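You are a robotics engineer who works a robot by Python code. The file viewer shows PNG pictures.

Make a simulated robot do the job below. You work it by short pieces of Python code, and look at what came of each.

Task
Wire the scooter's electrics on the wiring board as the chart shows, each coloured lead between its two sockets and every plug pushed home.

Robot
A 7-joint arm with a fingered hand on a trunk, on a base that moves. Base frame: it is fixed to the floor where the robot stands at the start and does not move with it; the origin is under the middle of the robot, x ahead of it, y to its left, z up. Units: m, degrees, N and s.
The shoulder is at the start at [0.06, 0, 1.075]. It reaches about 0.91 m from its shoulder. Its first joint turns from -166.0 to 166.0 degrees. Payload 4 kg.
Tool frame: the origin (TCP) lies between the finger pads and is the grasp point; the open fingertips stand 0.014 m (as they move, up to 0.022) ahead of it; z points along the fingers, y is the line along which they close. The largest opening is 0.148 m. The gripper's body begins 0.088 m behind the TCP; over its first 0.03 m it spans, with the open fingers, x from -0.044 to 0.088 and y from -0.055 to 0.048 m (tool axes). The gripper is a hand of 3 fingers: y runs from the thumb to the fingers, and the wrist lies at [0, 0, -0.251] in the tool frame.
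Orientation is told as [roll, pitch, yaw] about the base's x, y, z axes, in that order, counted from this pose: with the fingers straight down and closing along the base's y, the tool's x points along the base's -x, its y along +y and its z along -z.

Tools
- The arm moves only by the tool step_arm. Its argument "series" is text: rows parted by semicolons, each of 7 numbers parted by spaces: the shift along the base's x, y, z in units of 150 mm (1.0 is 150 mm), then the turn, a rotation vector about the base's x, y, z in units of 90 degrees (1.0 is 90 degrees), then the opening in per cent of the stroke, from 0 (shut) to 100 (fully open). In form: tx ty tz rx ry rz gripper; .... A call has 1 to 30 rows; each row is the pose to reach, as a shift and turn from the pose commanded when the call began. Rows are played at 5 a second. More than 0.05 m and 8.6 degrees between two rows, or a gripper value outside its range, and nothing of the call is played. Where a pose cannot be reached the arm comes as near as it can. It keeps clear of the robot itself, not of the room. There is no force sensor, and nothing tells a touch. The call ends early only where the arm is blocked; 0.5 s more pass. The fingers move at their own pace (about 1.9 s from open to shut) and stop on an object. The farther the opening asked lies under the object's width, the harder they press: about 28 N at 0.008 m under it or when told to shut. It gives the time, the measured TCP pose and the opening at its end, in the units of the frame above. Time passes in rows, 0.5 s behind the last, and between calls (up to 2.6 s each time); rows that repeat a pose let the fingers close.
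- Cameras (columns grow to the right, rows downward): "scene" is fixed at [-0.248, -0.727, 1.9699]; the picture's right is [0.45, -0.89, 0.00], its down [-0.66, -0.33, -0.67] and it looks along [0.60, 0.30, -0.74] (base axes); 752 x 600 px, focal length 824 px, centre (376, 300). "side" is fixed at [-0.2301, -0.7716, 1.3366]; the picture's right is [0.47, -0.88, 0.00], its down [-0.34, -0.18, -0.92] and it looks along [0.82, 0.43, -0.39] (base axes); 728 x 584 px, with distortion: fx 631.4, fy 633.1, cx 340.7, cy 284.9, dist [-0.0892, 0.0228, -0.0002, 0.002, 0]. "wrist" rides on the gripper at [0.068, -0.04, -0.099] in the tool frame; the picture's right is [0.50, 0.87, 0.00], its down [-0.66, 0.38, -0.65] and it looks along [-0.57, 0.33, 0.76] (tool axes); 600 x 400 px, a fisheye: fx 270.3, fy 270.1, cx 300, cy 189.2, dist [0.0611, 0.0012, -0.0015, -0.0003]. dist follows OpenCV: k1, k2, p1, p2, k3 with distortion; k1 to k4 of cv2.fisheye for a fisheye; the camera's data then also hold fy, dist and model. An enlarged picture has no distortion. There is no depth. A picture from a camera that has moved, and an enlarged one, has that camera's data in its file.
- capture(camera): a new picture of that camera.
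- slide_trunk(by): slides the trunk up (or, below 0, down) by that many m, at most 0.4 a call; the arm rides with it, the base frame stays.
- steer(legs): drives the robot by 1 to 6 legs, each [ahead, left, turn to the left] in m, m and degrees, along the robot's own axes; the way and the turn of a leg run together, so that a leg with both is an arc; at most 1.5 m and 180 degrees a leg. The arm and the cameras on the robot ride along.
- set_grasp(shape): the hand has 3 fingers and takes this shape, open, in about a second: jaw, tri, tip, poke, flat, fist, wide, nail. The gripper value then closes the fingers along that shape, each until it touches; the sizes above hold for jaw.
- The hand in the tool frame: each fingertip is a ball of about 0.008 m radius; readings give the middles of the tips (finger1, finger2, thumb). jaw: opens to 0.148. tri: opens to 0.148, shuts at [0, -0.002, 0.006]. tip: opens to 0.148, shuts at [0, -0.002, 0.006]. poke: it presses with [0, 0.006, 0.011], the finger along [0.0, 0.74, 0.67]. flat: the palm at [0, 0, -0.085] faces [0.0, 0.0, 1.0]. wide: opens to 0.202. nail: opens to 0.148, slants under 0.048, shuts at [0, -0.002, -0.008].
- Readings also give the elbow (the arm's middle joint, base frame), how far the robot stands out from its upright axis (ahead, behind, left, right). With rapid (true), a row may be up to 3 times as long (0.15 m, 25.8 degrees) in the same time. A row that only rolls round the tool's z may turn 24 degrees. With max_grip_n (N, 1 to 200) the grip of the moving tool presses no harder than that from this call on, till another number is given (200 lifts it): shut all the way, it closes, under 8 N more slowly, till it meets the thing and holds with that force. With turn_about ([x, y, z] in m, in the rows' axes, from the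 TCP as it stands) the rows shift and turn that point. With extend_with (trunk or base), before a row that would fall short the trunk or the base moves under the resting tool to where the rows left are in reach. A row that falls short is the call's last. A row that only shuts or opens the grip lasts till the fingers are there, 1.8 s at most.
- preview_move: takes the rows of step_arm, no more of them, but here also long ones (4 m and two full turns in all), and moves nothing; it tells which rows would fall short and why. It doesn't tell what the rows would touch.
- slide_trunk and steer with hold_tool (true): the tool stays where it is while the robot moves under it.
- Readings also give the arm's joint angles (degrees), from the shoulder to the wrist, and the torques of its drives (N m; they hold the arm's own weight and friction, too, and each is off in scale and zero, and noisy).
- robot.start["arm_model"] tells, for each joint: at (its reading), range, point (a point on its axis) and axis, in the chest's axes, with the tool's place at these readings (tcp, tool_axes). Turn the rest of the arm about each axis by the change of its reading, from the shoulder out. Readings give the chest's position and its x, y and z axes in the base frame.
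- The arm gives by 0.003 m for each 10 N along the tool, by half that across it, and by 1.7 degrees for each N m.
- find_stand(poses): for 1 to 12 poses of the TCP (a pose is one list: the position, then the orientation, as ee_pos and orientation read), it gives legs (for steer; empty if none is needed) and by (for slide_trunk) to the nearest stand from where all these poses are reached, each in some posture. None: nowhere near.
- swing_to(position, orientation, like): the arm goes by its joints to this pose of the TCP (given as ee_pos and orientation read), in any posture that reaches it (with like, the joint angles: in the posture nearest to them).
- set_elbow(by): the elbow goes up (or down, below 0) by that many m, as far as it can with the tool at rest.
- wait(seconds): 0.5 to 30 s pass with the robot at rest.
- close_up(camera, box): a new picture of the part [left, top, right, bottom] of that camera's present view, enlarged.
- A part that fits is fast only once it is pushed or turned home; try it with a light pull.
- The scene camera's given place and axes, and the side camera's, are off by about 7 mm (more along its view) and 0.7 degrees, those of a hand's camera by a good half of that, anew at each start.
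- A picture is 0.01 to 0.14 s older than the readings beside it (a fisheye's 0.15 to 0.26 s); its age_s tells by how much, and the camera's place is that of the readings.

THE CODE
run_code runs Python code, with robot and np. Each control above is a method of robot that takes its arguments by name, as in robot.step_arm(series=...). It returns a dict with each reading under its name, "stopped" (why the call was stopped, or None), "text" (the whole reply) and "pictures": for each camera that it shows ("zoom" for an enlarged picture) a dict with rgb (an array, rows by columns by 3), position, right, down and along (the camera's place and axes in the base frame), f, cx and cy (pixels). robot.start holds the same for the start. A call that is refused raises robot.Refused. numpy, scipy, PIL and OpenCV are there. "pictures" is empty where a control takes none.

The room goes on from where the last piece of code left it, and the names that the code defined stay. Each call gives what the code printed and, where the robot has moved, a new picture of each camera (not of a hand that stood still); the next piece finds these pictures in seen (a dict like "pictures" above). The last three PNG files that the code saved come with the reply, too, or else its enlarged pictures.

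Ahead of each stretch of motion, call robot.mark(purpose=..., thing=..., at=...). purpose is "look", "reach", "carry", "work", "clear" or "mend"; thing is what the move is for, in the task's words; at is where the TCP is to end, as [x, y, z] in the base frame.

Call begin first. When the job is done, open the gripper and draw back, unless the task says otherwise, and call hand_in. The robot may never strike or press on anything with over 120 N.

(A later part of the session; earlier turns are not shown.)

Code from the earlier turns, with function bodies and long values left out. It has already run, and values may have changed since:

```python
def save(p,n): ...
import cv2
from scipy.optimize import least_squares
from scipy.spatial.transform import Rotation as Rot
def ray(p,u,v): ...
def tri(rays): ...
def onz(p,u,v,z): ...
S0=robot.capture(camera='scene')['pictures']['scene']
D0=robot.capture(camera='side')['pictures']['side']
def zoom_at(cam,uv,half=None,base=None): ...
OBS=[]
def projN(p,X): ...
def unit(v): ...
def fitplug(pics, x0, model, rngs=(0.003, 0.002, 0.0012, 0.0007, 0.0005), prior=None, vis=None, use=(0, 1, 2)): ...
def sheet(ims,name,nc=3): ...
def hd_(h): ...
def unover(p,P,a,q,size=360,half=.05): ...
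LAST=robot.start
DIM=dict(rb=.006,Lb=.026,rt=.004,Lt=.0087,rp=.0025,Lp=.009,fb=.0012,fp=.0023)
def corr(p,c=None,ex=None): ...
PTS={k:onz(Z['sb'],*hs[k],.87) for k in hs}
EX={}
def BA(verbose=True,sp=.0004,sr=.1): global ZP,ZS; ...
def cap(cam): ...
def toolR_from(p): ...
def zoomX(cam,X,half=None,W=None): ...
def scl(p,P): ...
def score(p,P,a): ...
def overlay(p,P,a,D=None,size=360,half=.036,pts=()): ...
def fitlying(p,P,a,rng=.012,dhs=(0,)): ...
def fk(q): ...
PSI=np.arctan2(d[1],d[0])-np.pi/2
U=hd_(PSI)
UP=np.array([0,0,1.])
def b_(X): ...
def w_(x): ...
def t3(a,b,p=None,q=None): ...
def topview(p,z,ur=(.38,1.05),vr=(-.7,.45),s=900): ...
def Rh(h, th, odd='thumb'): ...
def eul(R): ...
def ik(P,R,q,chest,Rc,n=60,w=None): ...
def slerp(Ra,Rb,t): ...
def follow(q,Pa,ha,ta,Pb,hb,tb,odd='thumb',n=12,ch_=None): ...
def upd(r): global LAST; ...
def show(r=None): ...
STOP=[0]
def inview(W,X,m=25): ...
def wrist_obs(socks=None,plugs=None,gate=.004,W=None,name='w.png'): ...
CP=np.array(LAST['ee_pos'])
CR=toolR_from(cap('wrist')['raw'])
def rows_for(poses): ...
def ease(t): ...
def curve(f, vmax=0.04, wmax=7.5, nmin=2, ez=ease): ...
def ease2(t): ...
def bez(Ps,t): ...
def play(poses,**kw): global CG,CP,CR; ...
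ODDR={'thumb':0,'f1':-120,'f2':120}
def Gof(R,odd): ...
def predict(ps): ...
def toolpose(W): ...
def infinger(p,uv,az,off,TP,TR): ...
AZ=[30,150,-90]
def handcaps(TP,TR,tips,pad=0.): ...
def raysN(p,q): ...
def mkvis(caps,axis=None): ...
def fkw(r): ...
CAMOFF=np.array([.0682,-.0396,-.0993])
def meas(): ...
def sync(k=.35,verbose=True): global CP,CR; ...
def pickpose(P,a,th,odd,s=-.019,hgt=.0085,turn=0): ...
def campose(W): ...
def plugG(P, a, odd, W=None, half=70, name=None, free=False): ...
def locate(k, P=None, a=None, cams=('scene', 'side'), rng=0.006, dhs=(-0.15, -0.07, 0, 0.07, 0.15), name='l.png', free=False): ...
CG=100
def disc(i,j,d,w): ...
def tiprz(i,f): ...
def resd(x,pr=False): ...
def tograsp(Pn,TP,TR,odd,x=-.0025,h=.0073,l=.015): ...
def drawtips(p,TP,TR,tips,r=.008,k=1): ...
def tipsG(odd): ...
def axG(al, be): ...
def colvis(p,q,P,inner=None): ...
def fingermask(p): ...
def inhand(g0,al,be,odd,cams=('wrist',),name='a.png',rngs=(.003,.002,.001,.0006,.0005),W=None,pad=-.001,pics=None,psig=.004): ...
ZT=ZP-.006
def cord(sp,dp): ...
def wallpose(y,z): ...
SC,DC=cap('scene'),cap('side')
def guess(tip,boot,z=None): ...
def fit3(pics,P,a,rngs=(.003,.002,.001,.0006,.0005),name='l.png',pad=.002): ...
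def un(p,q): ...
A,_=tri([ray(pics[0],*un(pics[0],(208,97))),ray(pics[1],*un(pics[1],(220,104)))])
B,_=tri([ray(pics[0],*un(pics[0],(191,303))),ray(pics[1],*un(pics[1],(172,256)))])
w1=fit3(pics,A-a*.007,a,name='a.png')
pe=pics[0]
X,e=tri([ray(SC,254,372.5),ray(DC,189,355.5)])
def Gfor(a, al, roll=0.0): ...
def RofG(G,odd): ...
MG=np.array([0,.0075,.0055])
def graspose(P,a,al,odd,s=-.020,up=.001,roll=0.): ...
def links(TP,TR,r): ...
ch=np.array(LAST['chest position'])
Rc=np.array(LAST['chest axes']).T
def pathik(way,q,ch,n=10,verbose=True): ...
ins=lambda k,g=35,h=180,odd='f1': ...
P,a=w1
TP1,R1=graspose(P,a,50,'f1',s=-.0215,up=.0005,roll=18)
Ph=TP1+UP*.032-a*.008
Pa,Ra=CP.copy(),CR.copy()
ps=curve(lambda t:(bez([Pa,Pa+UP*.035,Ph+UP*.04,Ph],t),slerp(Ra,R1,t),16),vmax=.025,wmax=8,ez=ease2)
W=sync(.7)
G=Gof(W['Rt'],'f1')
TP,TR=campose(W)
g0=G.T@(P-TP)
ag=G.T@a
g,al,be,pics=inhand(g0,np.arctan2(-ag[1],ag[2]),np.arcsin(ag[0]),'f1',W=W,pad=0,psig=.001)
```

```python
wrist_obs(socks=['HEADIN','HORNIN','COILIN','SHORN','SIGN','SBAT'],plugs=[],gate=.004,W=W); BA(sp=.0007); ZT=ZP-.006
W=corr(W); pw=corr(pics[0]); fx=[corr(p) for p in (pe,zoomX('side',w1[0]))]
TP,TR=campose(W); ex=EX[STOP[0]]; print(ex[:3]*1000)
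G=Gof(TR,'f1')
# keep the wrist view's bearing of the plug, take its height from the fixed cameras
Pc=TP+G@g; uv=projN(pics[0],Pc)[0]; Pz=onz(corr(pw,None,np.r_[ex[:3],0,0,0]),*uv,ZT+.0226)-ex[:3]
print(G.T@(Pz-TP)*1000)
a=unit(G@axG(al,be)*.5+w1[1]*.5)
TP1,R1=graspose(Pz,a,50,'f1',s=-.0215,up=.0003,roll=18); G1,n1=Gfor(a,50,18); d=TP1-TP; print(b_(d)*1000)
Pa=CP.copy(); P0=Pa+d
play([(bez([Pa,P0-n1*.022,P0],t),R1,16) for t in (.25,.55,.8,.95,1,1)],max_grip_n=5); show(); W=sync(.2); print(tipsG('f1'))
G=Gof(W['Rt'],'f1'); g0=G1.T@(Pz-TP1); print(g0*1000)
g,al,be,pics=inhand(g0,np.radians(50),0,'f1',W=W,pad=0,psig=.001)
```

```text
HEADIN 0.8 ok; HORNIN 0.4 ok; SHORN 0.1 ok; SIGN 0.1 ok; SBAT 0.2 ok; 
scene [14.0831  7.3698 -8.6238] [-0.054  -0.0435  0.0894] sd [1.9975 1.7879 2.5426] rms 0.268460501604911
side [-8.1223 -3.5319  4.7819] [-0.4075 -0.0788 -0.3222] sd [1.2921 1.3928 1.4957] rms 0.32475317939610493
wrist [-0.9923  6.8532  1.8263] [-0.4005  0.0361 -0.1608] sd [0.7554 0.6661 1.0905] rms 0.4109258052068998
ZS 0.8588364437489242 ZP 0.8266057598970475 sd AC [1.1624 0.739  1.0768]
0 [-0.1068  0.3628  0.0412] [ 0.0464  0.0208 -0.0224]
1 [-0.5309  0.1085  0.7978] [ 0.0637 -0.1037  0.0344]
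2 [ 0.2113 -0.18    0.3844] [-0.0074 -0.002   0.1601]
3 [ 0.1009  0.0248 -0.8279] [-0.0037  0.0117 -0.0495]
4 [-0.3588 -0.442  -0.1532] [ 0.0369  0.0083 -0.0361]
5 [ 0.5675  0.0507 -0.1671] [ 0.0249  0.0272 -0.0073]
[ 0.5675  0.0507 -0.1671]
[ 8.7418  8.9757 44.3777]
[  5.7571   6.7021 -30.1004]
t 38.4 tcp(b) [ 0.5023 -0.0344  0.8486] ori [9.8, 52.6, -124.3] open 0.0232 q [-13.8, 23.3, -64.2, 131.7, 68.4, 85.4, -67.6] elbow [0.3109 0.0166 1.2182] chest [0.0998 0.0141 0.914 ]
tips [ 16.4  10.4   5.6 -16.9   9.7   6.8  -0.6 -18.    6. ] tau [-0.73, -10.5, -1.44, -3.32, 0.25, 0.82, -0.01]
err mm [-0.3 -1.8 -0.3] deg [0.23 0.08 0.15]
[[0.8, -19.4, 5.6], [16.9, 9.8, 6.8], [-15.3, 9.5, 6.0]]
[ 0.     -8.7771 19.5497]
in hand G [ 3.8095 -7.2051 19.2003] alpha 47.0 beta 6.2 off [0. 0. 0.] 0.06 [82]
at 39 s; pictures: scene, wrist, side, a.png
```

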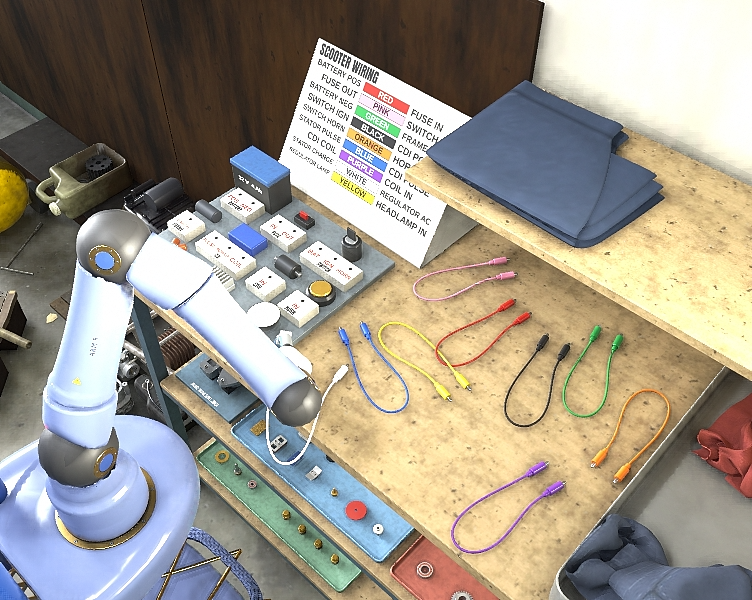

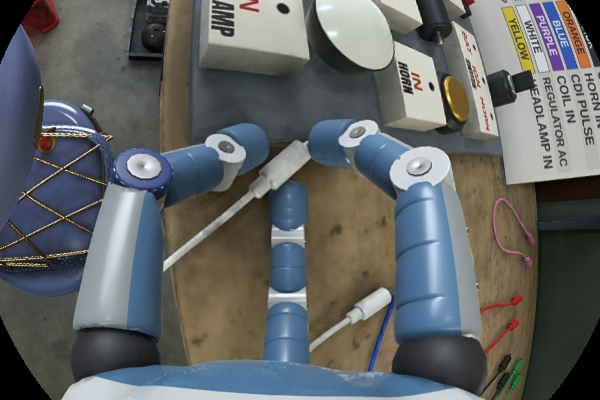

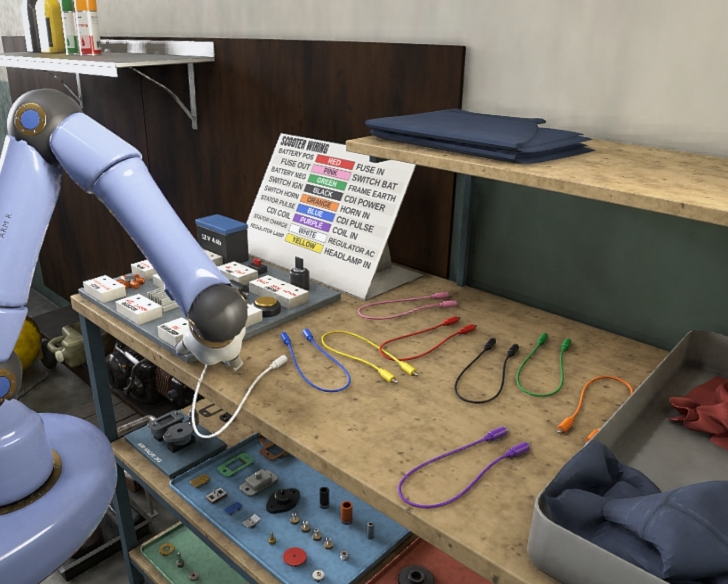

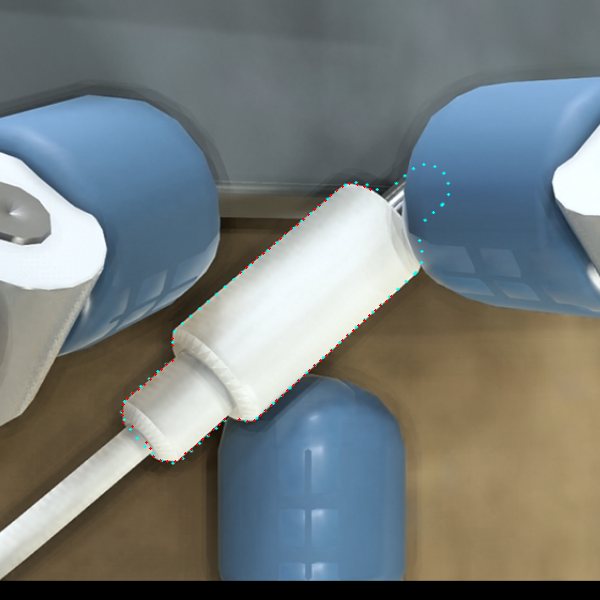

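```python
P0=CP+n1*.002+G1[:,0]*.001
play([(P0,CR,16),(P0,CR,5),(P0,CR,5)],max_grip_n=5); show(); print(tipsG('f1'))
robot.mark(purpose='carry',thing='white lead plug',at=[float(x) for x in PTS['AC']+UP*.03])
play([(P0+UP*z,CR,5) for z in (.004,.011,.020)]); show(); W=sync(0.2); print(tipsG('f1'))
g,al,be,pics=inhand(np.array([.001,-.008,.0195]),np.radians(47),.05,'f1',W=W)
```

```text
t 40.4 tcp(b) [ 0.5031 -0.0353  0.8467] ori [10.0, 52.6, -124.3] open 0.0124 q [-13.6, 23.7, -63.9, 131.9, 68.8, 85.3, -68.1] elbow [0.3107 0.0175 1.216 ] chest [0.0999 0.0142 0.914 ]
tips [  9.7   5.1   4.1 -13.2   7.7   5.4   0.  -12.6   4.9] tau [-0.85, -11.39, -1.64, -3.22, 0.35, 1.07, -0.04]
[[-0.4, -11.0, 4.1], [13.3, 7.6, 5.4], [-10.9, 6.3, 4.9]]
t 41.5 tcp(b) [ 0.5029 -0.0324  0.8654] ori [10.0, 52.5, -124.4] open 0.0125 q [-16.3, 19.6, -65.9, 131.1, 66.2, 84.3, -63.9] elbow [0.2915 0.0153 1.2255] chest [0.1    0.0143 0.914 ]
tips [  9.7   5.1   4.1 -11.5   8.3   6.1   0.  -12.6   4.9] tau [0.19, -10.76, -2.23, -3.72, 0.43, 0.96, -0.04]
err mm [ 0.4  0.6 -1.2] deg [ 0.07 -0.05 -0.02]
[[-0.4, -11.0, 4.1], [12.9, 5.8, 6.1], [-10.9, 6.3, 4.9]]
in hand G [ 0.44   -9.9618 16.556 ] alpha 58.7 beta 2.5 off [0. 0. 0.] 0.02 [50]
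at 41 s; pictures: scene, wrist, side, a.png
```

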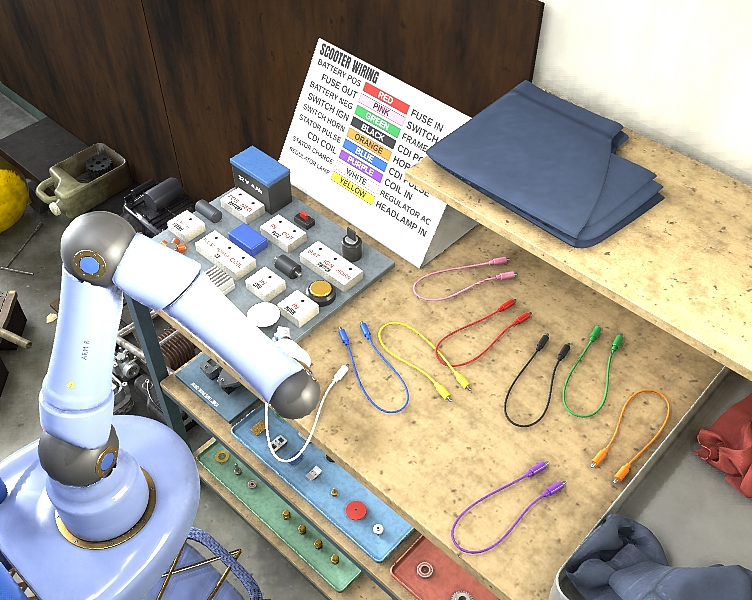

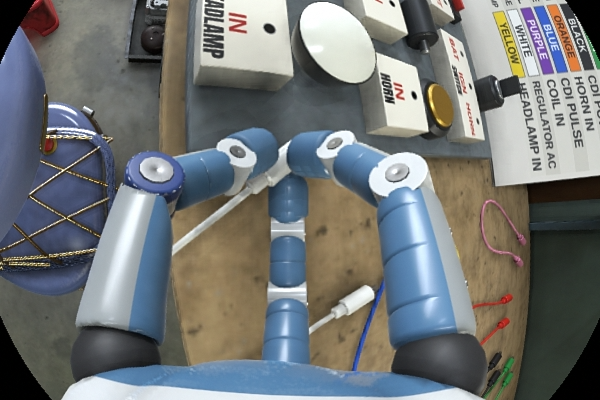

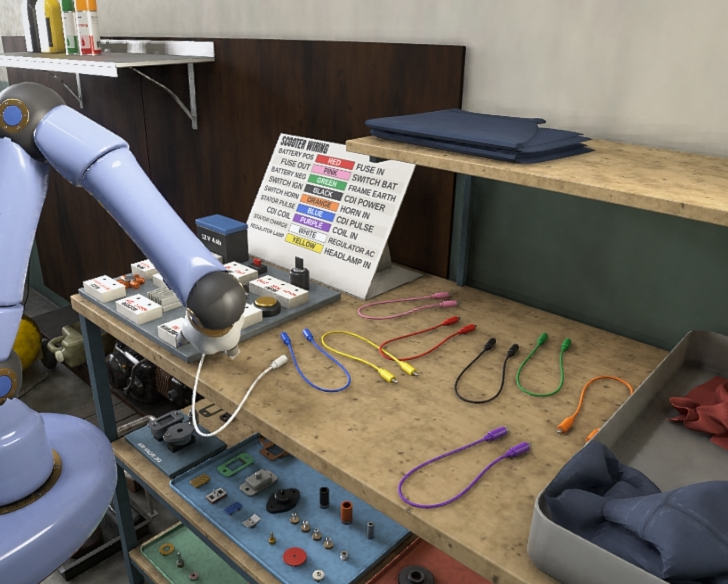

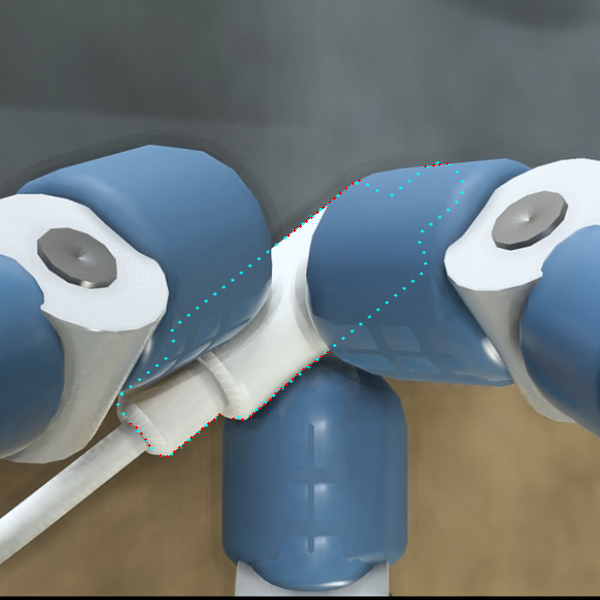

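```python
play([(CP,CR,2.5),(CP,CR,2.5),(CP,CR,2.5)],max_grip_n=5); show(); print(tipsG('f1'))
g,al,be,pics=inhand(np.array([.001,-.007,.019]),np.radians(50),.04,'f1')
```

```text
t 42.2 tcp(b) [ 0.5027 -0.0325  0.8654] ori [9.9, 52.6, -124.4] open 0.0127 q [-16.2, 19.6, -65.8, 131.1, 66.3, 84.3, -63.9] elbow [0.2915 0.0153 1.2255] chest [0.0999 0.0143 0.914 ]
tips [  9.7   5.1   4.1 -13.1   8.5   5.8   0.  -12.6   4.9] tau [-0.02, -10.13, -2.14, -3.77, 0.47, 0.88, -0.03]
[[-0.4, -11.0, 4.1], [13.9, 7.1, 5.8], [-10.9, 6.3, 4.9]]
in hand G [ -1.1154 -11.7758  13.882 ] alpha 58.8 beta 2.5 off [0. 0. 0.] 0.04 [49]
at 42 s; pictures: scene, wrist, side, a.png
```

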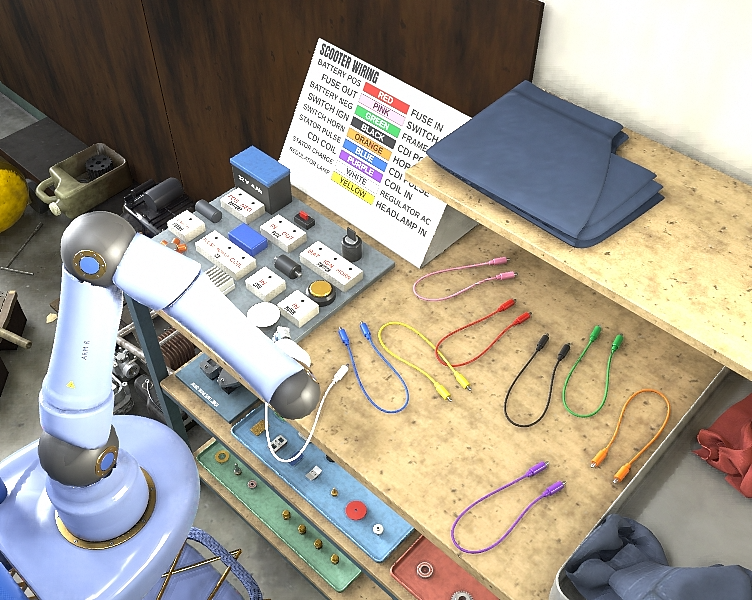

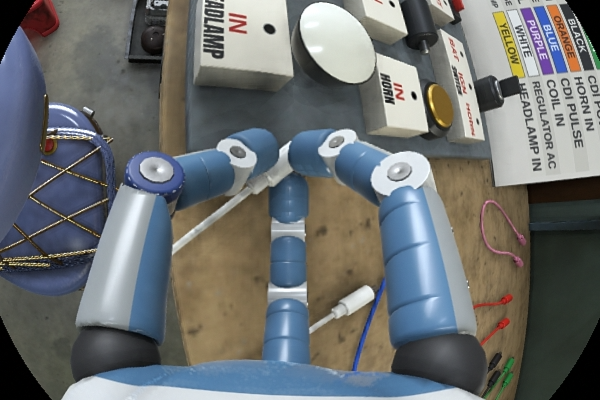

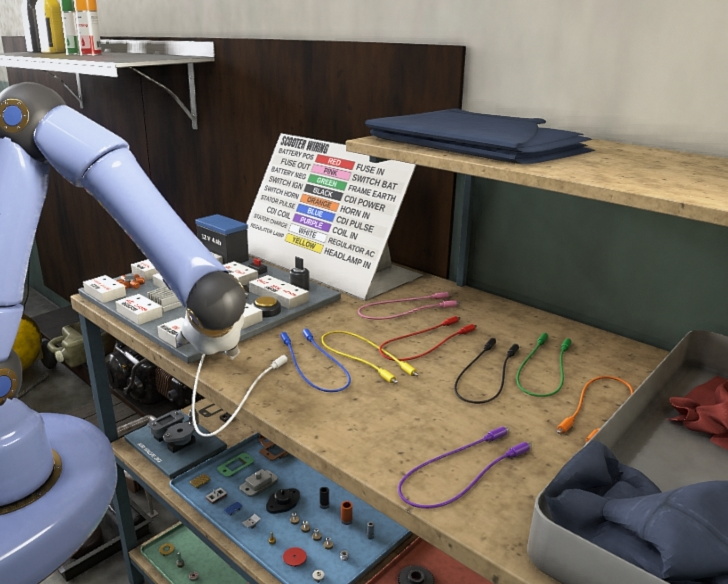

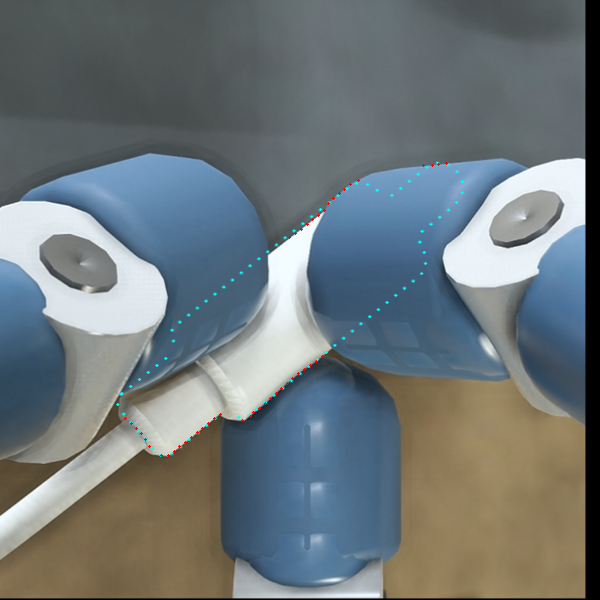

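```python
g=np.array([.001,-.0095,.0175]); al=np.radians(58.7)
def tipG(g,al,be): return g+axG(al,be)*.0067
R1=Rh(180,-38,'f1'); G1=Gof(R1,'f1'); P1=PTS['AC']+UP*.016-G1@tipG(g,al,be)
Pa,Ra=CP.copy(),CR.copy()
f=lambda t:(bez([Pa,Pa+UP*.07+U*.03,P1+UP*.05+U*.03,P1],t),slerp(Ra,R1,t),2.5)
ps=curve(f,vmax=.03,wmax=8,ez=ease2)
print(len(ps),robot.preview_move(series=rows_for(ps))['text']); predict(ps)
for P,R,_ in ps[::3]:
    aa=Gof(R,'f1')@axG(al,be); print(np.round((b_(P)-[0,0,ZT])*1000),'plug hd',round(np.degrees(np.arctan2(aa[1],aa[0])-PSI)),'pitch',round(np.degrees(np.arcsin(aa[2]))),'wrist',np.round((b_(P-R[:,2]*.251)-[0,0,ZT])*1000),'cam',np.round((b_(P+R@CAMOFF)-[0,0,ZT])*1000))
```

```text
26 every row is in reach
fingertips at the last pose, as now bent (base frame): [[0.532, 0.056, 0.891], [0.551, 0.065, 0.9], [0.543, 0.042, 0.901]]
3 [-25.  13. -68. 126.  58.  78. -67.] 0.0 [0.2536 0.0202 1.2395]
7 [-40.  -2. -65. 123.  41.  63. -64.] 0.0 [ 0.1836 -0.0091  1.2511]
11 [-45. -12. -47. 123.  18.  51. -56.] 0.0 [ 0.1471 -0.0368  1.2486]
15 [-48. -13. -29. 124.  -2.  45. -51.] 0.0 [ 0.1446 -0.0301  1.2495]
19 [-50. -11. -16. 126. -23.  41. -46.] 0.0 [ 0.1491 -0.0152  1.2513]
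23 [-51. -10.  -8. 132. -42.  38. -41.] 0.0 [ 0.1497 -0.0071  1.2519]
25 [-51. -10.  -6. 135. -49.  37. -39.] 0.0 [ 0.1487 -0.0061  1.252 ]
[504. -33.  50.] plug hd 40 pitch 18 wrist [ 405. -204.  205.] cam [439. -43. 159.]
[511. -26.  67.] plug hd 52 pitch 15 wrist [ 426. -188.  238.] cam [438. -32. 170.]
[518.  -3.  84.] plug hd 68 pitch 9 wrist [ 446. -148.  276.] cam [434.  -8. 179.]
[523.  35.  99.] plug hd 84 pitch -2 wrist [457. -82. 311.] cam [428.  27. 183.]
[524.  84. 108.] plug hd 99 pitch -16 wrist [454.   1. 334.] cam [421.  67. 180.]
[522. 133. 109.] plug hd 113 pitch -31 wrist [436.  83. 340.] cam [416. 102. 171.]
[517. 171. 104.] plug hd 128 pitch -47 wrist [409. 148. 329.] cam [413. 126. 160.]
[510. 193.  94.] plug hd 145 pitch -59 wrist [378. 186. 308.] cam [411. 136. 147.]
[503. 201.  83.] plug hd 166 pitch -68 wrist [353. 200. 284.] cam [410. 134. 137.]
at 42 s; pictures: scene, wrist, side
```

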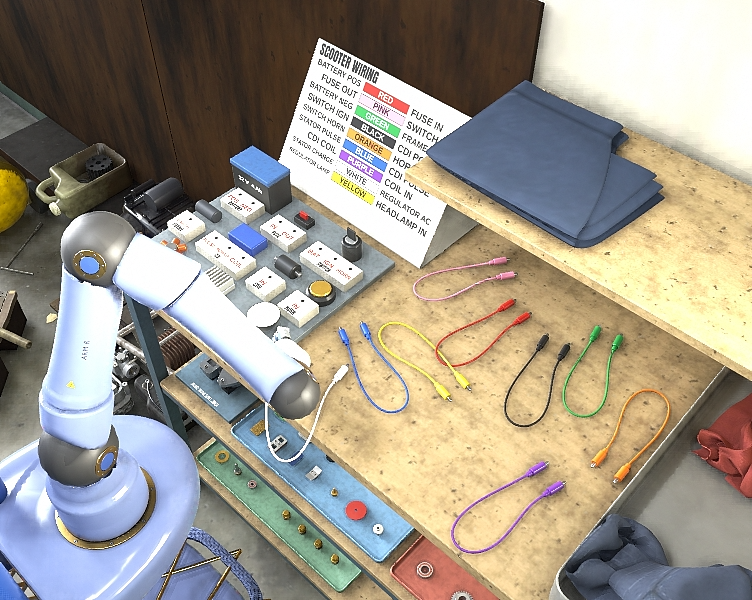

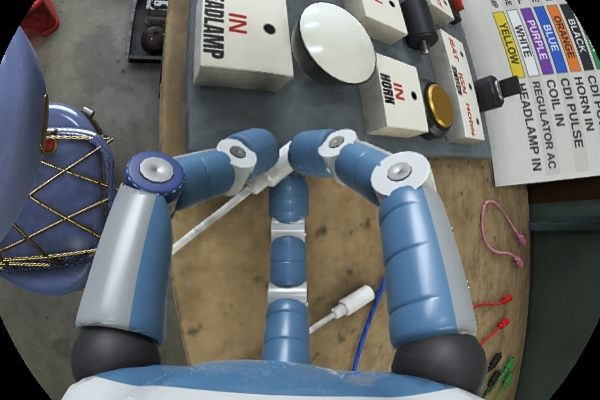

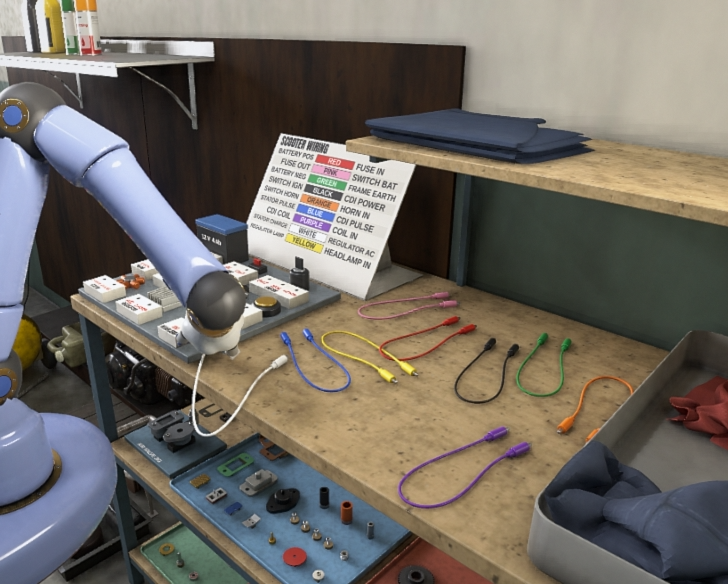

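```python
play(ps); show(); W=sync(.3); print(tipsG('f1'))
g,al,be,pics=inhand(g,al,be,'f1',cams=('wrist','side','scene'),W=W,psig=.002)
```

```text
t 48.5 tcp(b) [0.5023 0.2006 0.9005] ori [-20.9, -32.2, 20.1] open 0.012 q [-49.0, -10.0, -4.1, 134.6, -47.9, 36.4, -40.4] elbow [ 0.1453 -0.0038  1.2531] chest [0.0999 0.0143 0.9138]
tips [  9.7   5.1   4.1 -12.5   7.3   6.3   0.  -12.9   6.3] tau [0.17, -6.54, 0.15, -5.04, -0.35, -0.1, -0.08]
err mm [ 1.  -1.2 -1.1] deg [0.27 0.3  0.05]
[[-0.4, -11.0, 4.1], [12.6, 7.2, 6.3], [-11.2, 6.4, 6.3]]
in hand G [ 2.2122 -8.0848 17.6199] alpha 52.5 beta 10.6 off [ 0.1364  3.4894 -5.1894] 0.11 [42, 22, 5]
at 49 s; pictures: scene, wrist, side, a.png
```

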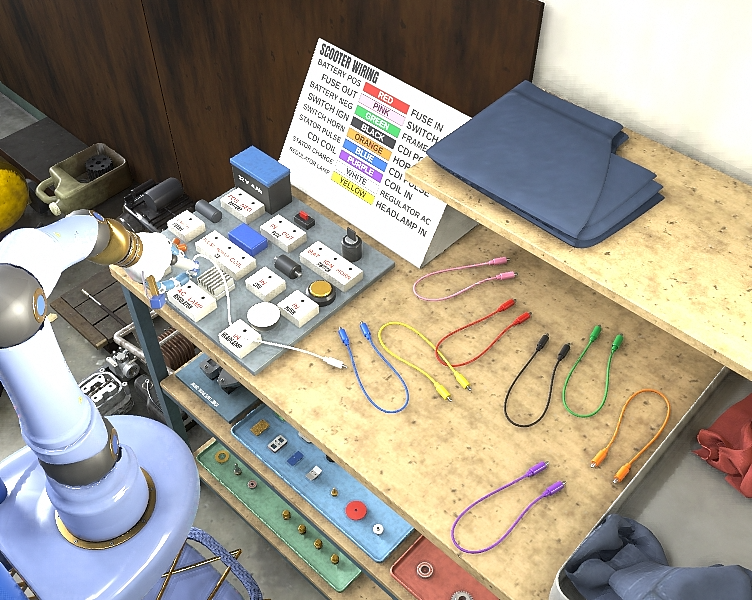

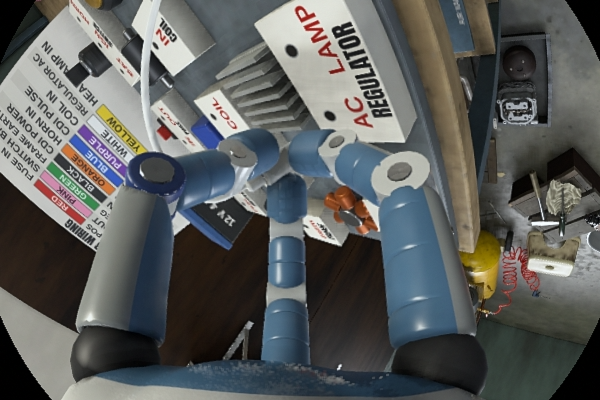

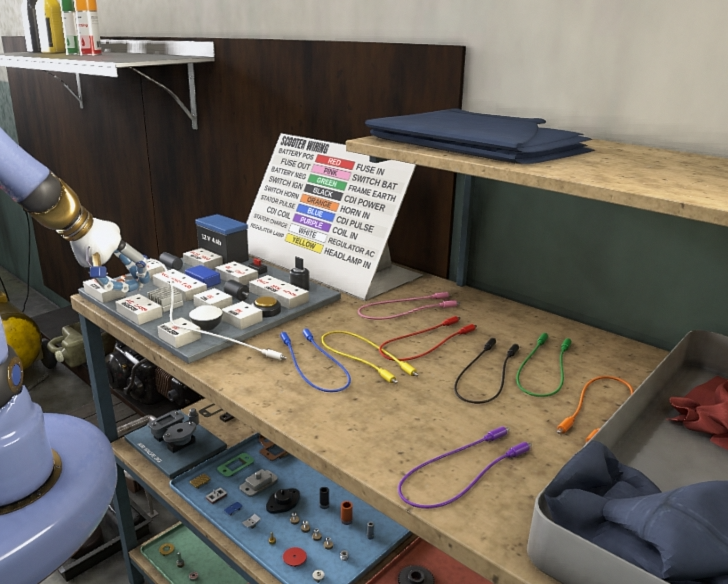

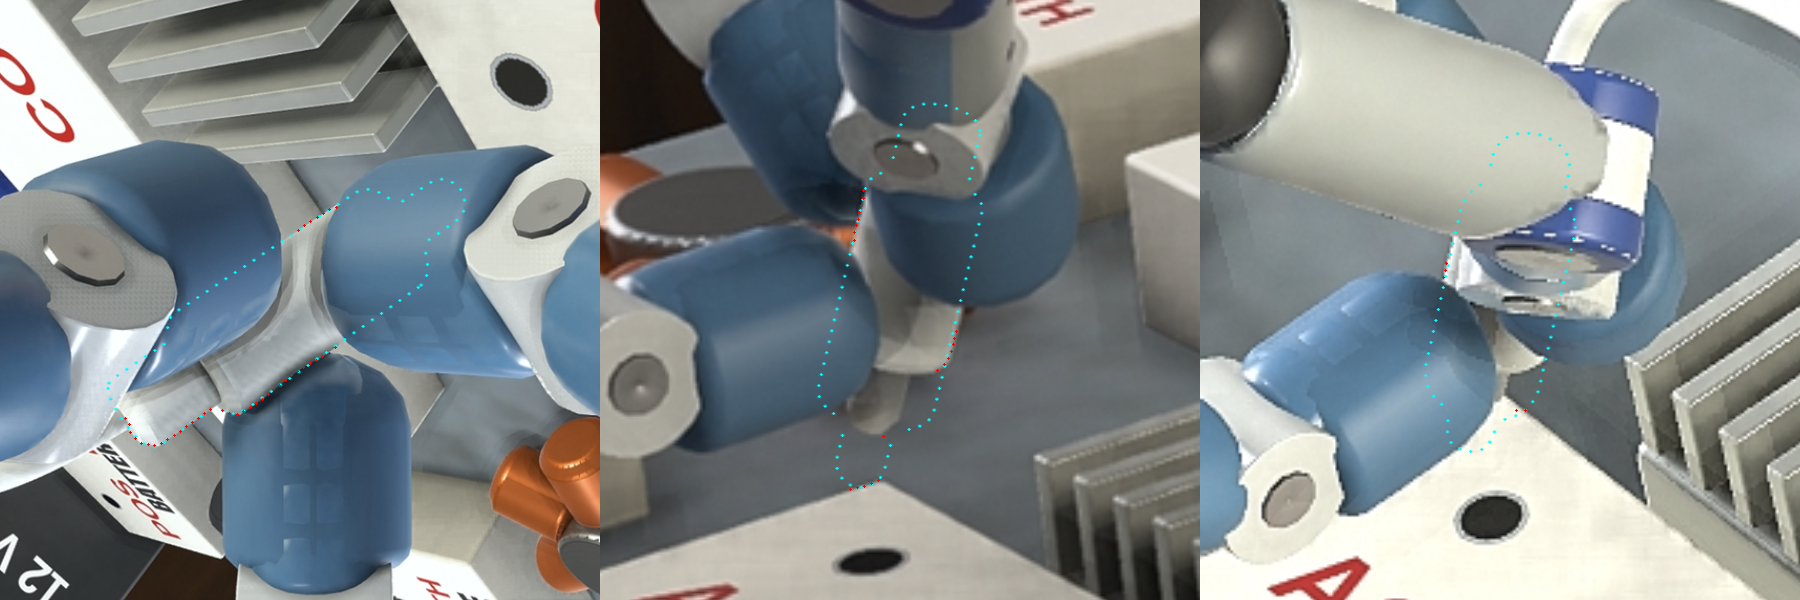

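```python
wrist_obs(socks=['AC','LAMP','COILIN','SHORN','SIGN','FOUT','BPOS','BNEG'],plugs=[],gate=.003,W=W); BA(sp=.0007); ZT=ZP-.006
def aligned(W,ex):
    # wrist picture whose raw pose is shifted by ex (so campose gives the hand's true pose)
    q=dict(W); R=Rot.from_rotvec(ex[3:]).as_matrix(); raw=W['raw']
    q['raw']=dict(position=raw['position']+ex[:3],**{k:R@raw[k] for k in('right','down','along')}); q['Rt']=R@W['Rt']; q['ex']=ex
    return corr(q)
def zoomX(cam,X,half=None,W=None):
    base={'scene':S0,'side':D0}.get(cam) or W
    p=zoom_at(cam,projN(corr(base),X)[0],half)
    if cam=='wrist': p['Rt']=W['Rt']; p['raw']=W['raw']
    return corr(p)
def inhand(g0,al,be,odd,cams=('wrist',),name='a.png',rngs=(.002,.0012,.0008,.0005),W=None,pad=-.001,pics=None,psig=.002,marks=()):
    W=W or cap('wrist'); TP,TR=campose(W); G=Gof(TR,odd)
    C=TP+G@(np.array(g0)-axG(al,be)*.010)
    pics=pics or [zoomX(c,C,half=65 if c=='wrist' else None,W=W) for c in cams]
    vis=mkvis(handcaps(TP,TR,LAST['fingertips'],pad),G@axG(al,be))
    mdl=lambda x,i:(TP+G@x[:3],G@axG(x[3],x[4]),DIM)
    x,m,n,E=fitplug(pics,np.r_[g0,al,be],mdl,rngs=rngs,vis=vis,prior=lambda x:(x[:3]-g0)/psig*.15)
    print('in hand G',np.round(x[:3]*1000,1),'alpha',round(np.degrees(x[3]),1),'beta',round(np.degrees(x[4]),1),round(m,2),[sum(len(z) for z in e[0]) for e in E])
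    P,a,_=mdl(x,0)
    if name:
        ims=[]
        for i,p in enumerate(pics):
            sc=scl(p,P); S=500; im=overlay(p,P+a*.0,a,size=S,half=.034,pts=marks); c=projN(p,P-a*.013)[0]; h=.034*sc; k=S/(2*h)
            for z in np.vstack(E[i][0]): cv2.circle(im,tuple(np.round((z-(c-h))*k-.5).astype(int)),1,(255,0,0),-1)
            ims.append(im)
        sheet(ims,name,len(ims))
    return x[:3],x[3],x[4],pics,P,a
WA=aligned(W,EX[STOP[0]])
g,al,be,pics,P,a=inhand(np.array([.0025,-.008,.0176]),np.radians(53),np.radians(10),'f1',cams=('wrist','side'),W=WA,marks=[PTS['AC']])
print('tip - hole',b_(P+a*.0067-PTS['AC'])*1000,'axis',b_(a))
save(zoomX('side',P),'b.png'); save(zoomX('scene',P),'c.png')
```

```text
AC 3.1 NO; LAMP 2.9 ok; COILIN 3.1 NO; SIGN 3.2 NO; FOUT 3.6 NO; BPOS 3.5 NO; BNEG -; 
scene [ 15.0134   7.7581 -10.4119] [-0.0571 -0.0413  0.0558] sd [1.9095 1.7106 2.3611] rms 0.2720907104272392
side [-7.2525 -3.1524  3.5946] [-0.4076 -0.077  -0.3556] sd [1.1627 1.2328 1.3388] rms 0.3250191366475047
wrist [-2.0118  7.2512  2.4987] [-0.4119  0.0386 -0.1266] sd [0.5218 0.5389 1.0036] rms 0.4035609806622176
ZS 0.8581179109068476 ZP 0.8258941070179202 sd AC [1.0037 0.5298 0.9361]
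0 [-0.0793  0.0738 -0.1608] [ 0.02    0.0428 -0.0471]
1 [-0.696  -0.0724  0.5839] [ 0.0421 -0.0869  0.0279]
2 [ 0.0141 -0.2164  0.4711] [-0.0212 -0.0143  0.1544]
3 [-0.0481 -0.0317 -0.7541] [-0.0031 -0.0019 -0.0552]
4 [-0.3793 -0.2857 -0.3593] [ 0.0337  0.0204 -0.0328]
5 [ 0.7611 -0.1637  0.0887] [ 0.0188  0.0068 -0.0159]
6 [0.2755 0.6058 0.2642] [ 0.0195 -0.018   0.0208]
in hand G [ 3.6 -6.7 19.4] alpha 51.9 beta 10.6 0.05 [41, 34]
tip - hole [ 4.4251  3.1376 15.1811] axis [-0.242   0.1874 -0.952 ]
at 49 s; pictures: a.png, b.png, c.png
```

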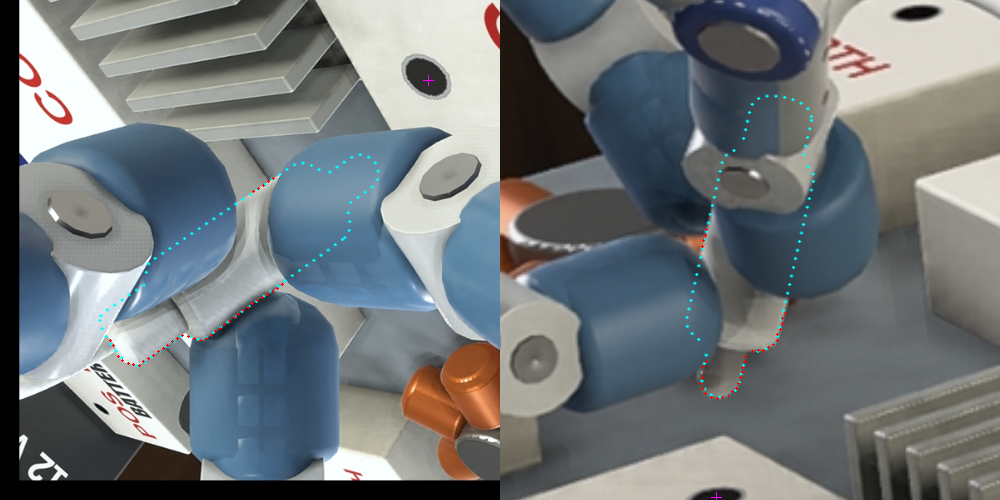

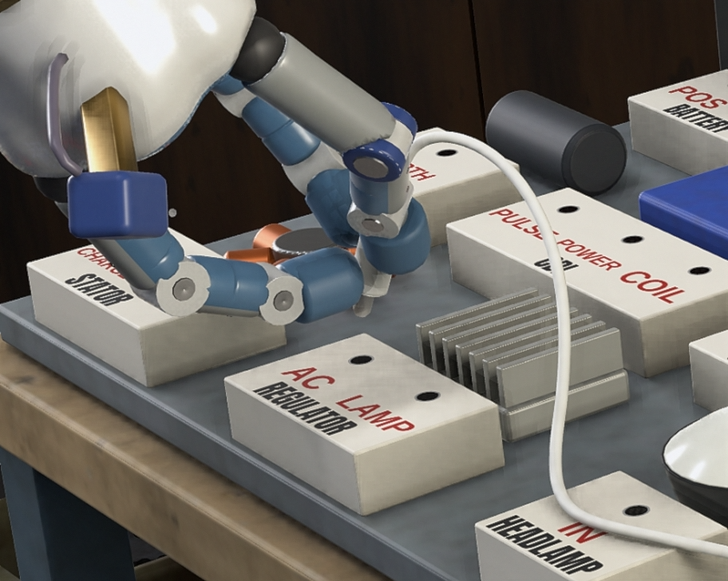

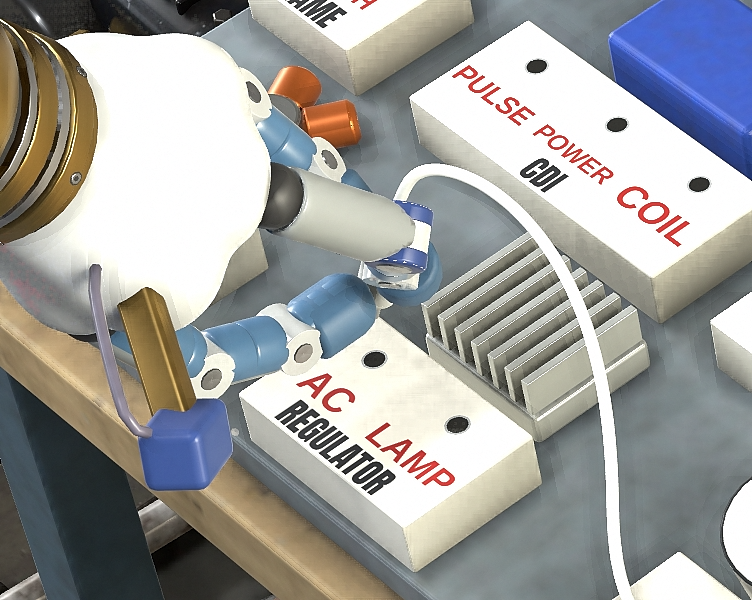

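```python
STOP[0]-=1
wrist_obs(socks=['AC','COILIN','SHORN','SIGN','FOUT','BPOS'],plugs=[],gate=.004,W=corr(W)); BA(sp=.0007); ZT=ZP-.006
WA=aligned(W,EX[STOP[0]])
g,al,be,pics,P,a=inhand(g,al,be,'f1',cams=('wrist','side','scene'),W=WA,marks=[PTS['AC']])
print('tip - hole',b_(P+a*.0067-PTS['AC'])*1000,'axis',b_(a))
TP,TR=campose(WA); print('hand vs cmd',b_(TP-CP)*1000,np.degrees(b_(Rot.from_matrix(TR@CR.T).as_rotvec())))
L=links(TP,TR,.012); tip=P+a*.0067
for dr in (0,-6,-11):
    Rr=Rot.from_rotvec(U*np.radians(dr)).as_matrix()
    print(dr,b_(Rr@a),[np.round(b_(Rr@(X-tip))*1000).tolist() for X in L[0][:3]])
```

```text
AC 1.3 ok; COILIN 1.4 ok; SIGN 2.0 ok; FOUT 2.0 ok; BPOS 2.0 ok; 
scene [15.3397  7.4725 -9.6958] [-0.0513 -0.0161  0.0363] sd [1.757  1.4673 2.1824] rms 0.27065907444500237
side [-7.3212 -3.3077  3.8551] [-0.4106 -0.0659 -0.3753] sd [1.0715 1.1863 1.2643] rms 0.32984657400629536
wrist [-2.0692  7.5447  2.2621] [-0.3718  0.0205 -0.1007] sd [0.5088 0.5187 0.9903] rms 0.4024224044078426
ZS 0.8579101100696019 ZP 0.8257839905615444 sd AC [0.895  0.5248 0.9113]
0 [ 0.0176 -0.0353 -0.3504] [ 0.0419  0.0647 -0.0578]
1 [-0.7043 -0.2333  0.5449] [ 0.0721 -0.0657  0.022 ]
2 [ 0.099  -0.157   0.3451] [-0.0236 -0.0312  0.1352]
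3 [ 0.0434 -0.0162 -0.8974] [-0.0085 -0.0153 -0.0642]
4 [-0.2205 -0.2724 -0.5568] [ 0.0498  0.0228 -0.0378]
5 [ 1.0707 -0.029   0.0206] [ 0.0182 -0.0069 -0.0326]
6 [-0.4631  0.6617  1.0084] [-0.0709 -0.1047 -0.0048]
in hand G [ 4.4 -6.1 21.1] alpha 55.5 beta 7.6 0.09 [28, 35, 8]
tip - hole [ 4.4539  3.1084 15.3443] axis [-0.3026  0.1351 -0.9435]
hand vs cmd [ 0.3186 -1.1839 -0.4318] [0.1285 0.1589 0.0161]
0 [-0.3026  0.1351 -0.9435] [[-12.0, -5.0, 15.0], [-37.0, -5.0, 15.0], [-68.0, -5.0, 30.0]]
-6 [-0.3026  0.0358 -0.9525] [[-12.0, -4.0, 15.0], [-37.0, -4.0, 15.0], [-68.0, -2.0, 31.0]]
-11 [-0.3026 -0.0474 -0.952 ] [[-12.0, -2.0, 15.0], [-37.0, -2.0, 16.0], [-68.0, 0.0, 31.0]]
at 49 s; pictures: a.png
```

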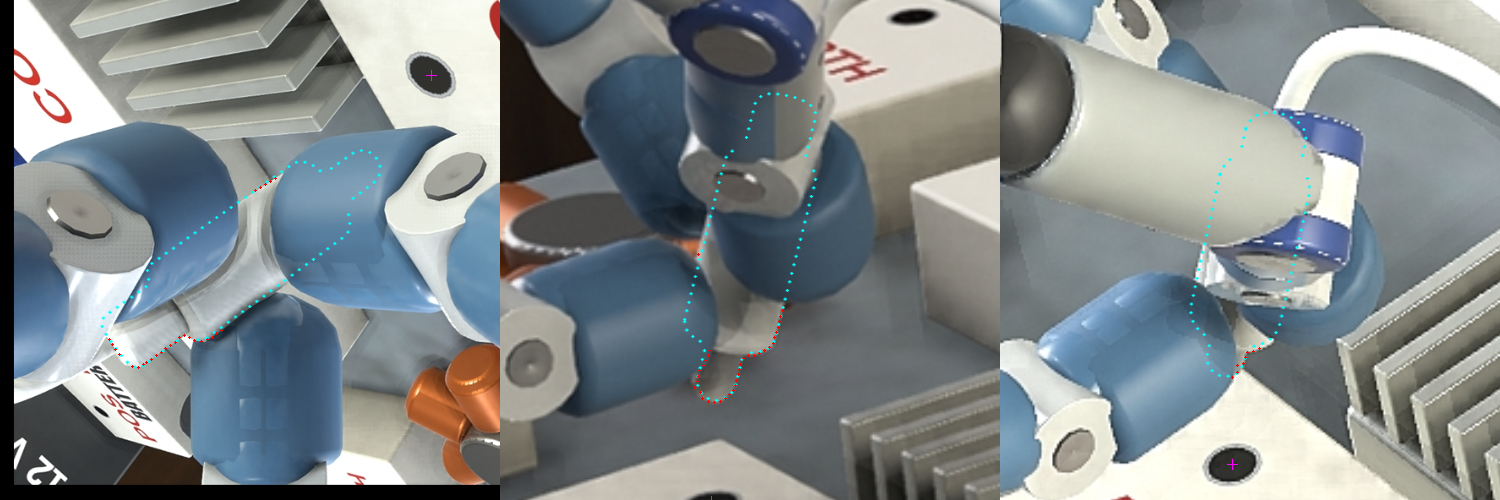

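```python
def movetip(tip_now,tip_to,dR=np.eye(3),n=3,g=None,ts=None):
    # rows that carry a point riding on the hand from tip_now to tip_to while the hand turns by dR
    v=TPN-tip_now; out=[]
    for t in (ts if ts is not None else [ease2(t) for t in np.linspace(0,1,n+1)[1:]]):
        Rr=slerp(np.eye(3),dR,t); out.append((CP+(tip_now+(tip_to-tip_now)*t+Rr@v-TPN),Rr@CR,CG if g is None else g))
    return out
def look(socks,odd,g,al,be,target,cams=('wrist','side','scene'),name='a.png',gate=.004,ba=False):
    global TPN,TRN,WA,ZT
    W=cap('wrist'); n0=len(OBS); wrist_obs(socks=socks,plugs=[],gate=gate,W=W); ob=OBS[n0:]
    if ba and ob: BA(sp=.0007,verbose=False); ex=EX[STOP[0]]; ZT=ZP-.006
    else:
        f=lambda e:np.concatenate([(projN(corr(o['p'],None,e),PTS[o['id']])[0]-o['uv'])/o['sig'] for o in ob]+[e[:3]/.0007,e[3:]/np.radians(.1)])
        ex=least_squares(f,np.zeros(6),x_scale=.001,loss='soft_l1').x; EX[STOP[0]]=ex
    WA=aligned(W,ex); TPN,TRN=campose(WA)
    g,al,be,pics,P,a=inhand(g,al,be,odd,cams=cams,W=WA,marks=[PTS[target]],name=name)
    print('ex',np.round(ex[:3]*1000,1),'tip-hole',np.round(b_(P+a*.0067-PTS[target])*1000,1),'axis',np.round(b_(a),3),'hand-cmd',np.round(b_(TPN-CP)*1000,1))
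    return g,al,be,P,a
TPN=TP
robot.mark(purpose='work',thing='white plug into REGULATOR AC',at=[float(x) for x in PTS['AC']+UP*.02])
play(movetip(tip,PTS['AC']+UP*.0038+U*.0004,Rot.from_rotvec(U*np.radians(-9)).as_matrix(),n=3)); show()
g,al,be,P,a=look(['LAMP','COILIN','SIGN','FOUT','BPOS'],'f1',g,np.radians(54),np.radians(9),'AC')
```

```text
t 49.5 tcp(b) [0.4978 0.2016 0.8901] ori [-29.4, -27.0, 24.3] open 0.012 q [-50.2, -5.3, -0.3, 132.8, -52.0, 44.3, -37.3] elbow [0.1628 0.0187 1.2529] chest [0.0998 0.0143 0.9138]
tips [  9.7   5.1   4.1 -12.5   7.3   6.3   0.2 -13.3   5.4] tau [0.29, -7.57, -0.18, -4.82, -0.47, 0.09, -0.09]
LAMP 0.8 ok; COILIN -; SIGN 2.1 ok; FOUT 3.4 NO; BPOS 1.4 ok; 
in hand G [ 4.2 -7.2 20.4] alpha 56.0 beta 8.1 0.06 [24, 39, 13]
ex [-0.  -1.1 -0.7] tip-hole [-0.7 -0.6  5.2] axis [-0.307  0.002 -0.952] hand-cmd [ 0.5 -1.9  0.9]
at 50 s; pictures: scene, wrist, side, a.png
```

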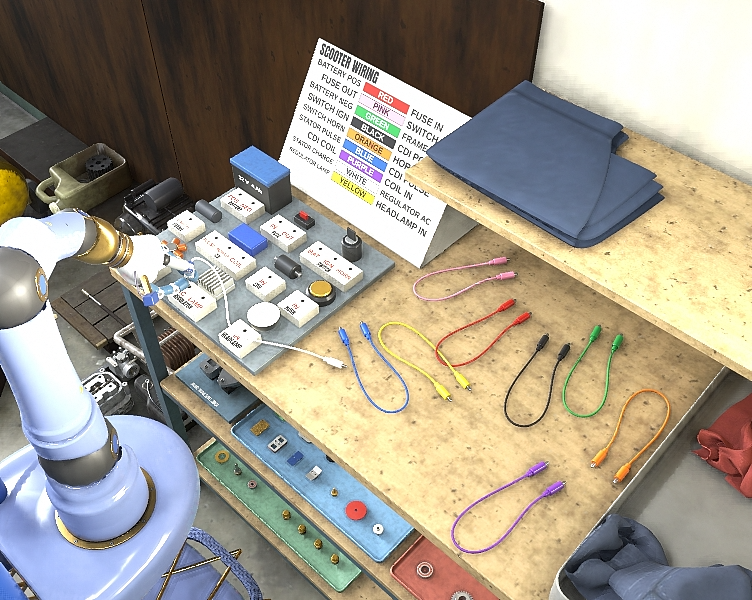

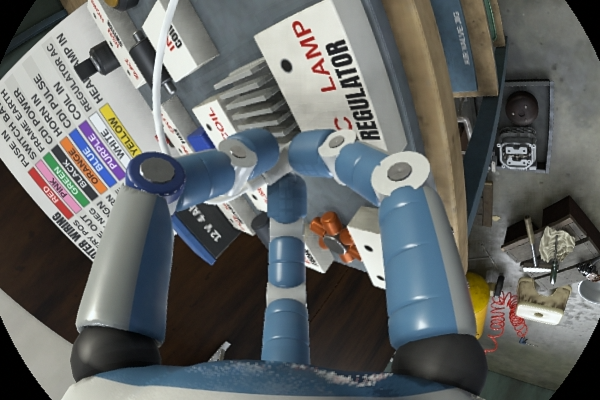

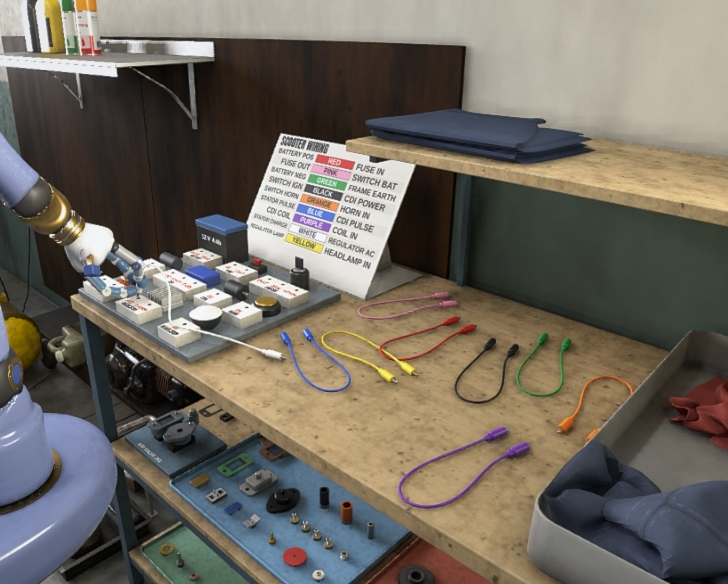

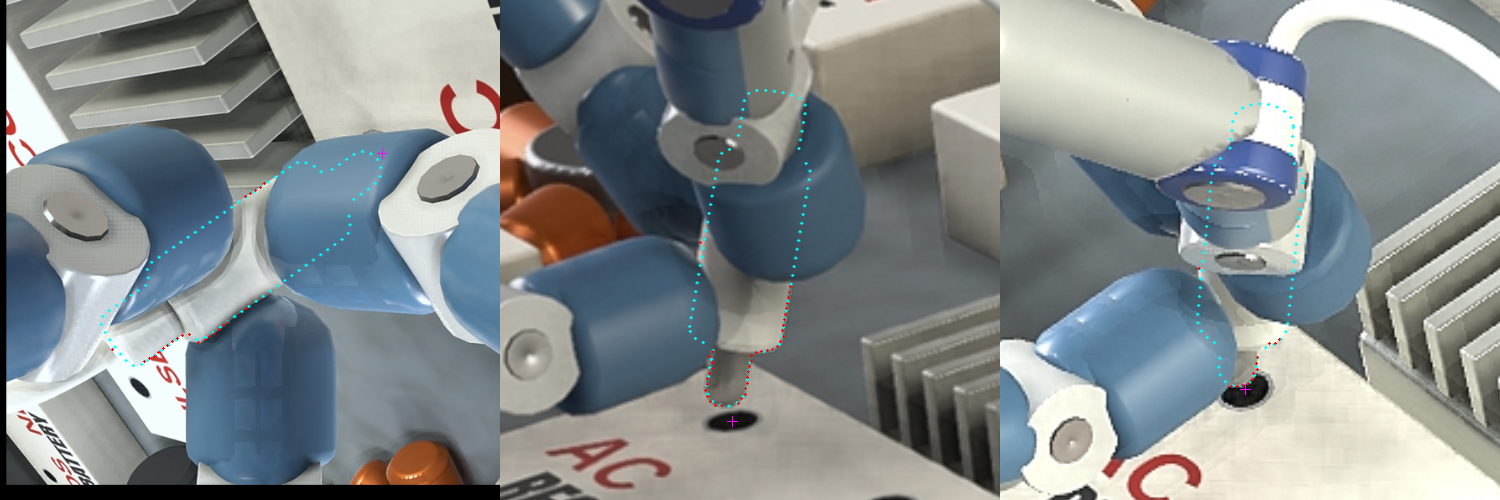

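```python
tip=P+a*.0067; H=PTS['AC']
ps=movetip(tip,H+UP*.002+U*.0003,ts=[1])+movetip(tip,H-UP*.0025-U*.0005,ts=[1])
play(ps); show(); print(tipsG('f1'))
g,al,be,P,a=look(['LAMP','SIGN','BPOS'],'f1',g,al,be,'AC')
```

```text
t 50.5 tcp(b) [0.4988 0.2028 0.8826] ori [-29.3, -26.7, 24.4] open 0.0121 q [-50.0, -4.3, -0.1, 133.1, -52.9, 43.6, -35.9] elbow [0.1665 0.0233 1.2519] chest [0.0998 0.0143 0.9139]
tips [  9.7   5.1   4.1 -13.8   5.5   5.9  -0.2 -12.8   6.5] tau [-0.3, -6.26, -0.06, -3.81, 0.1, 0.15, -0.07]
[[-0.4, -11.0, 4.1], [11.7, 9.2, 5.9], [-11.0, 6.6, 6.5]]
LAMP 1.9 ok; SIGN 1.7 ok; BPOS 1.4 ok; 
in hand G [ 3.1 -4.7 18.5] alpha 59.0 beta 6.8 0.12 [24, 35, 13]
ex [-0.  -1.8 -0.1] tip-hole [ 0.3 -0.6  0.7] axis [-0.357 -0.028 -0.934] hand-cmd [ 0.9 -1.4  0.8]
at 51 s; pictures: scene, wrist, side, a.png
```

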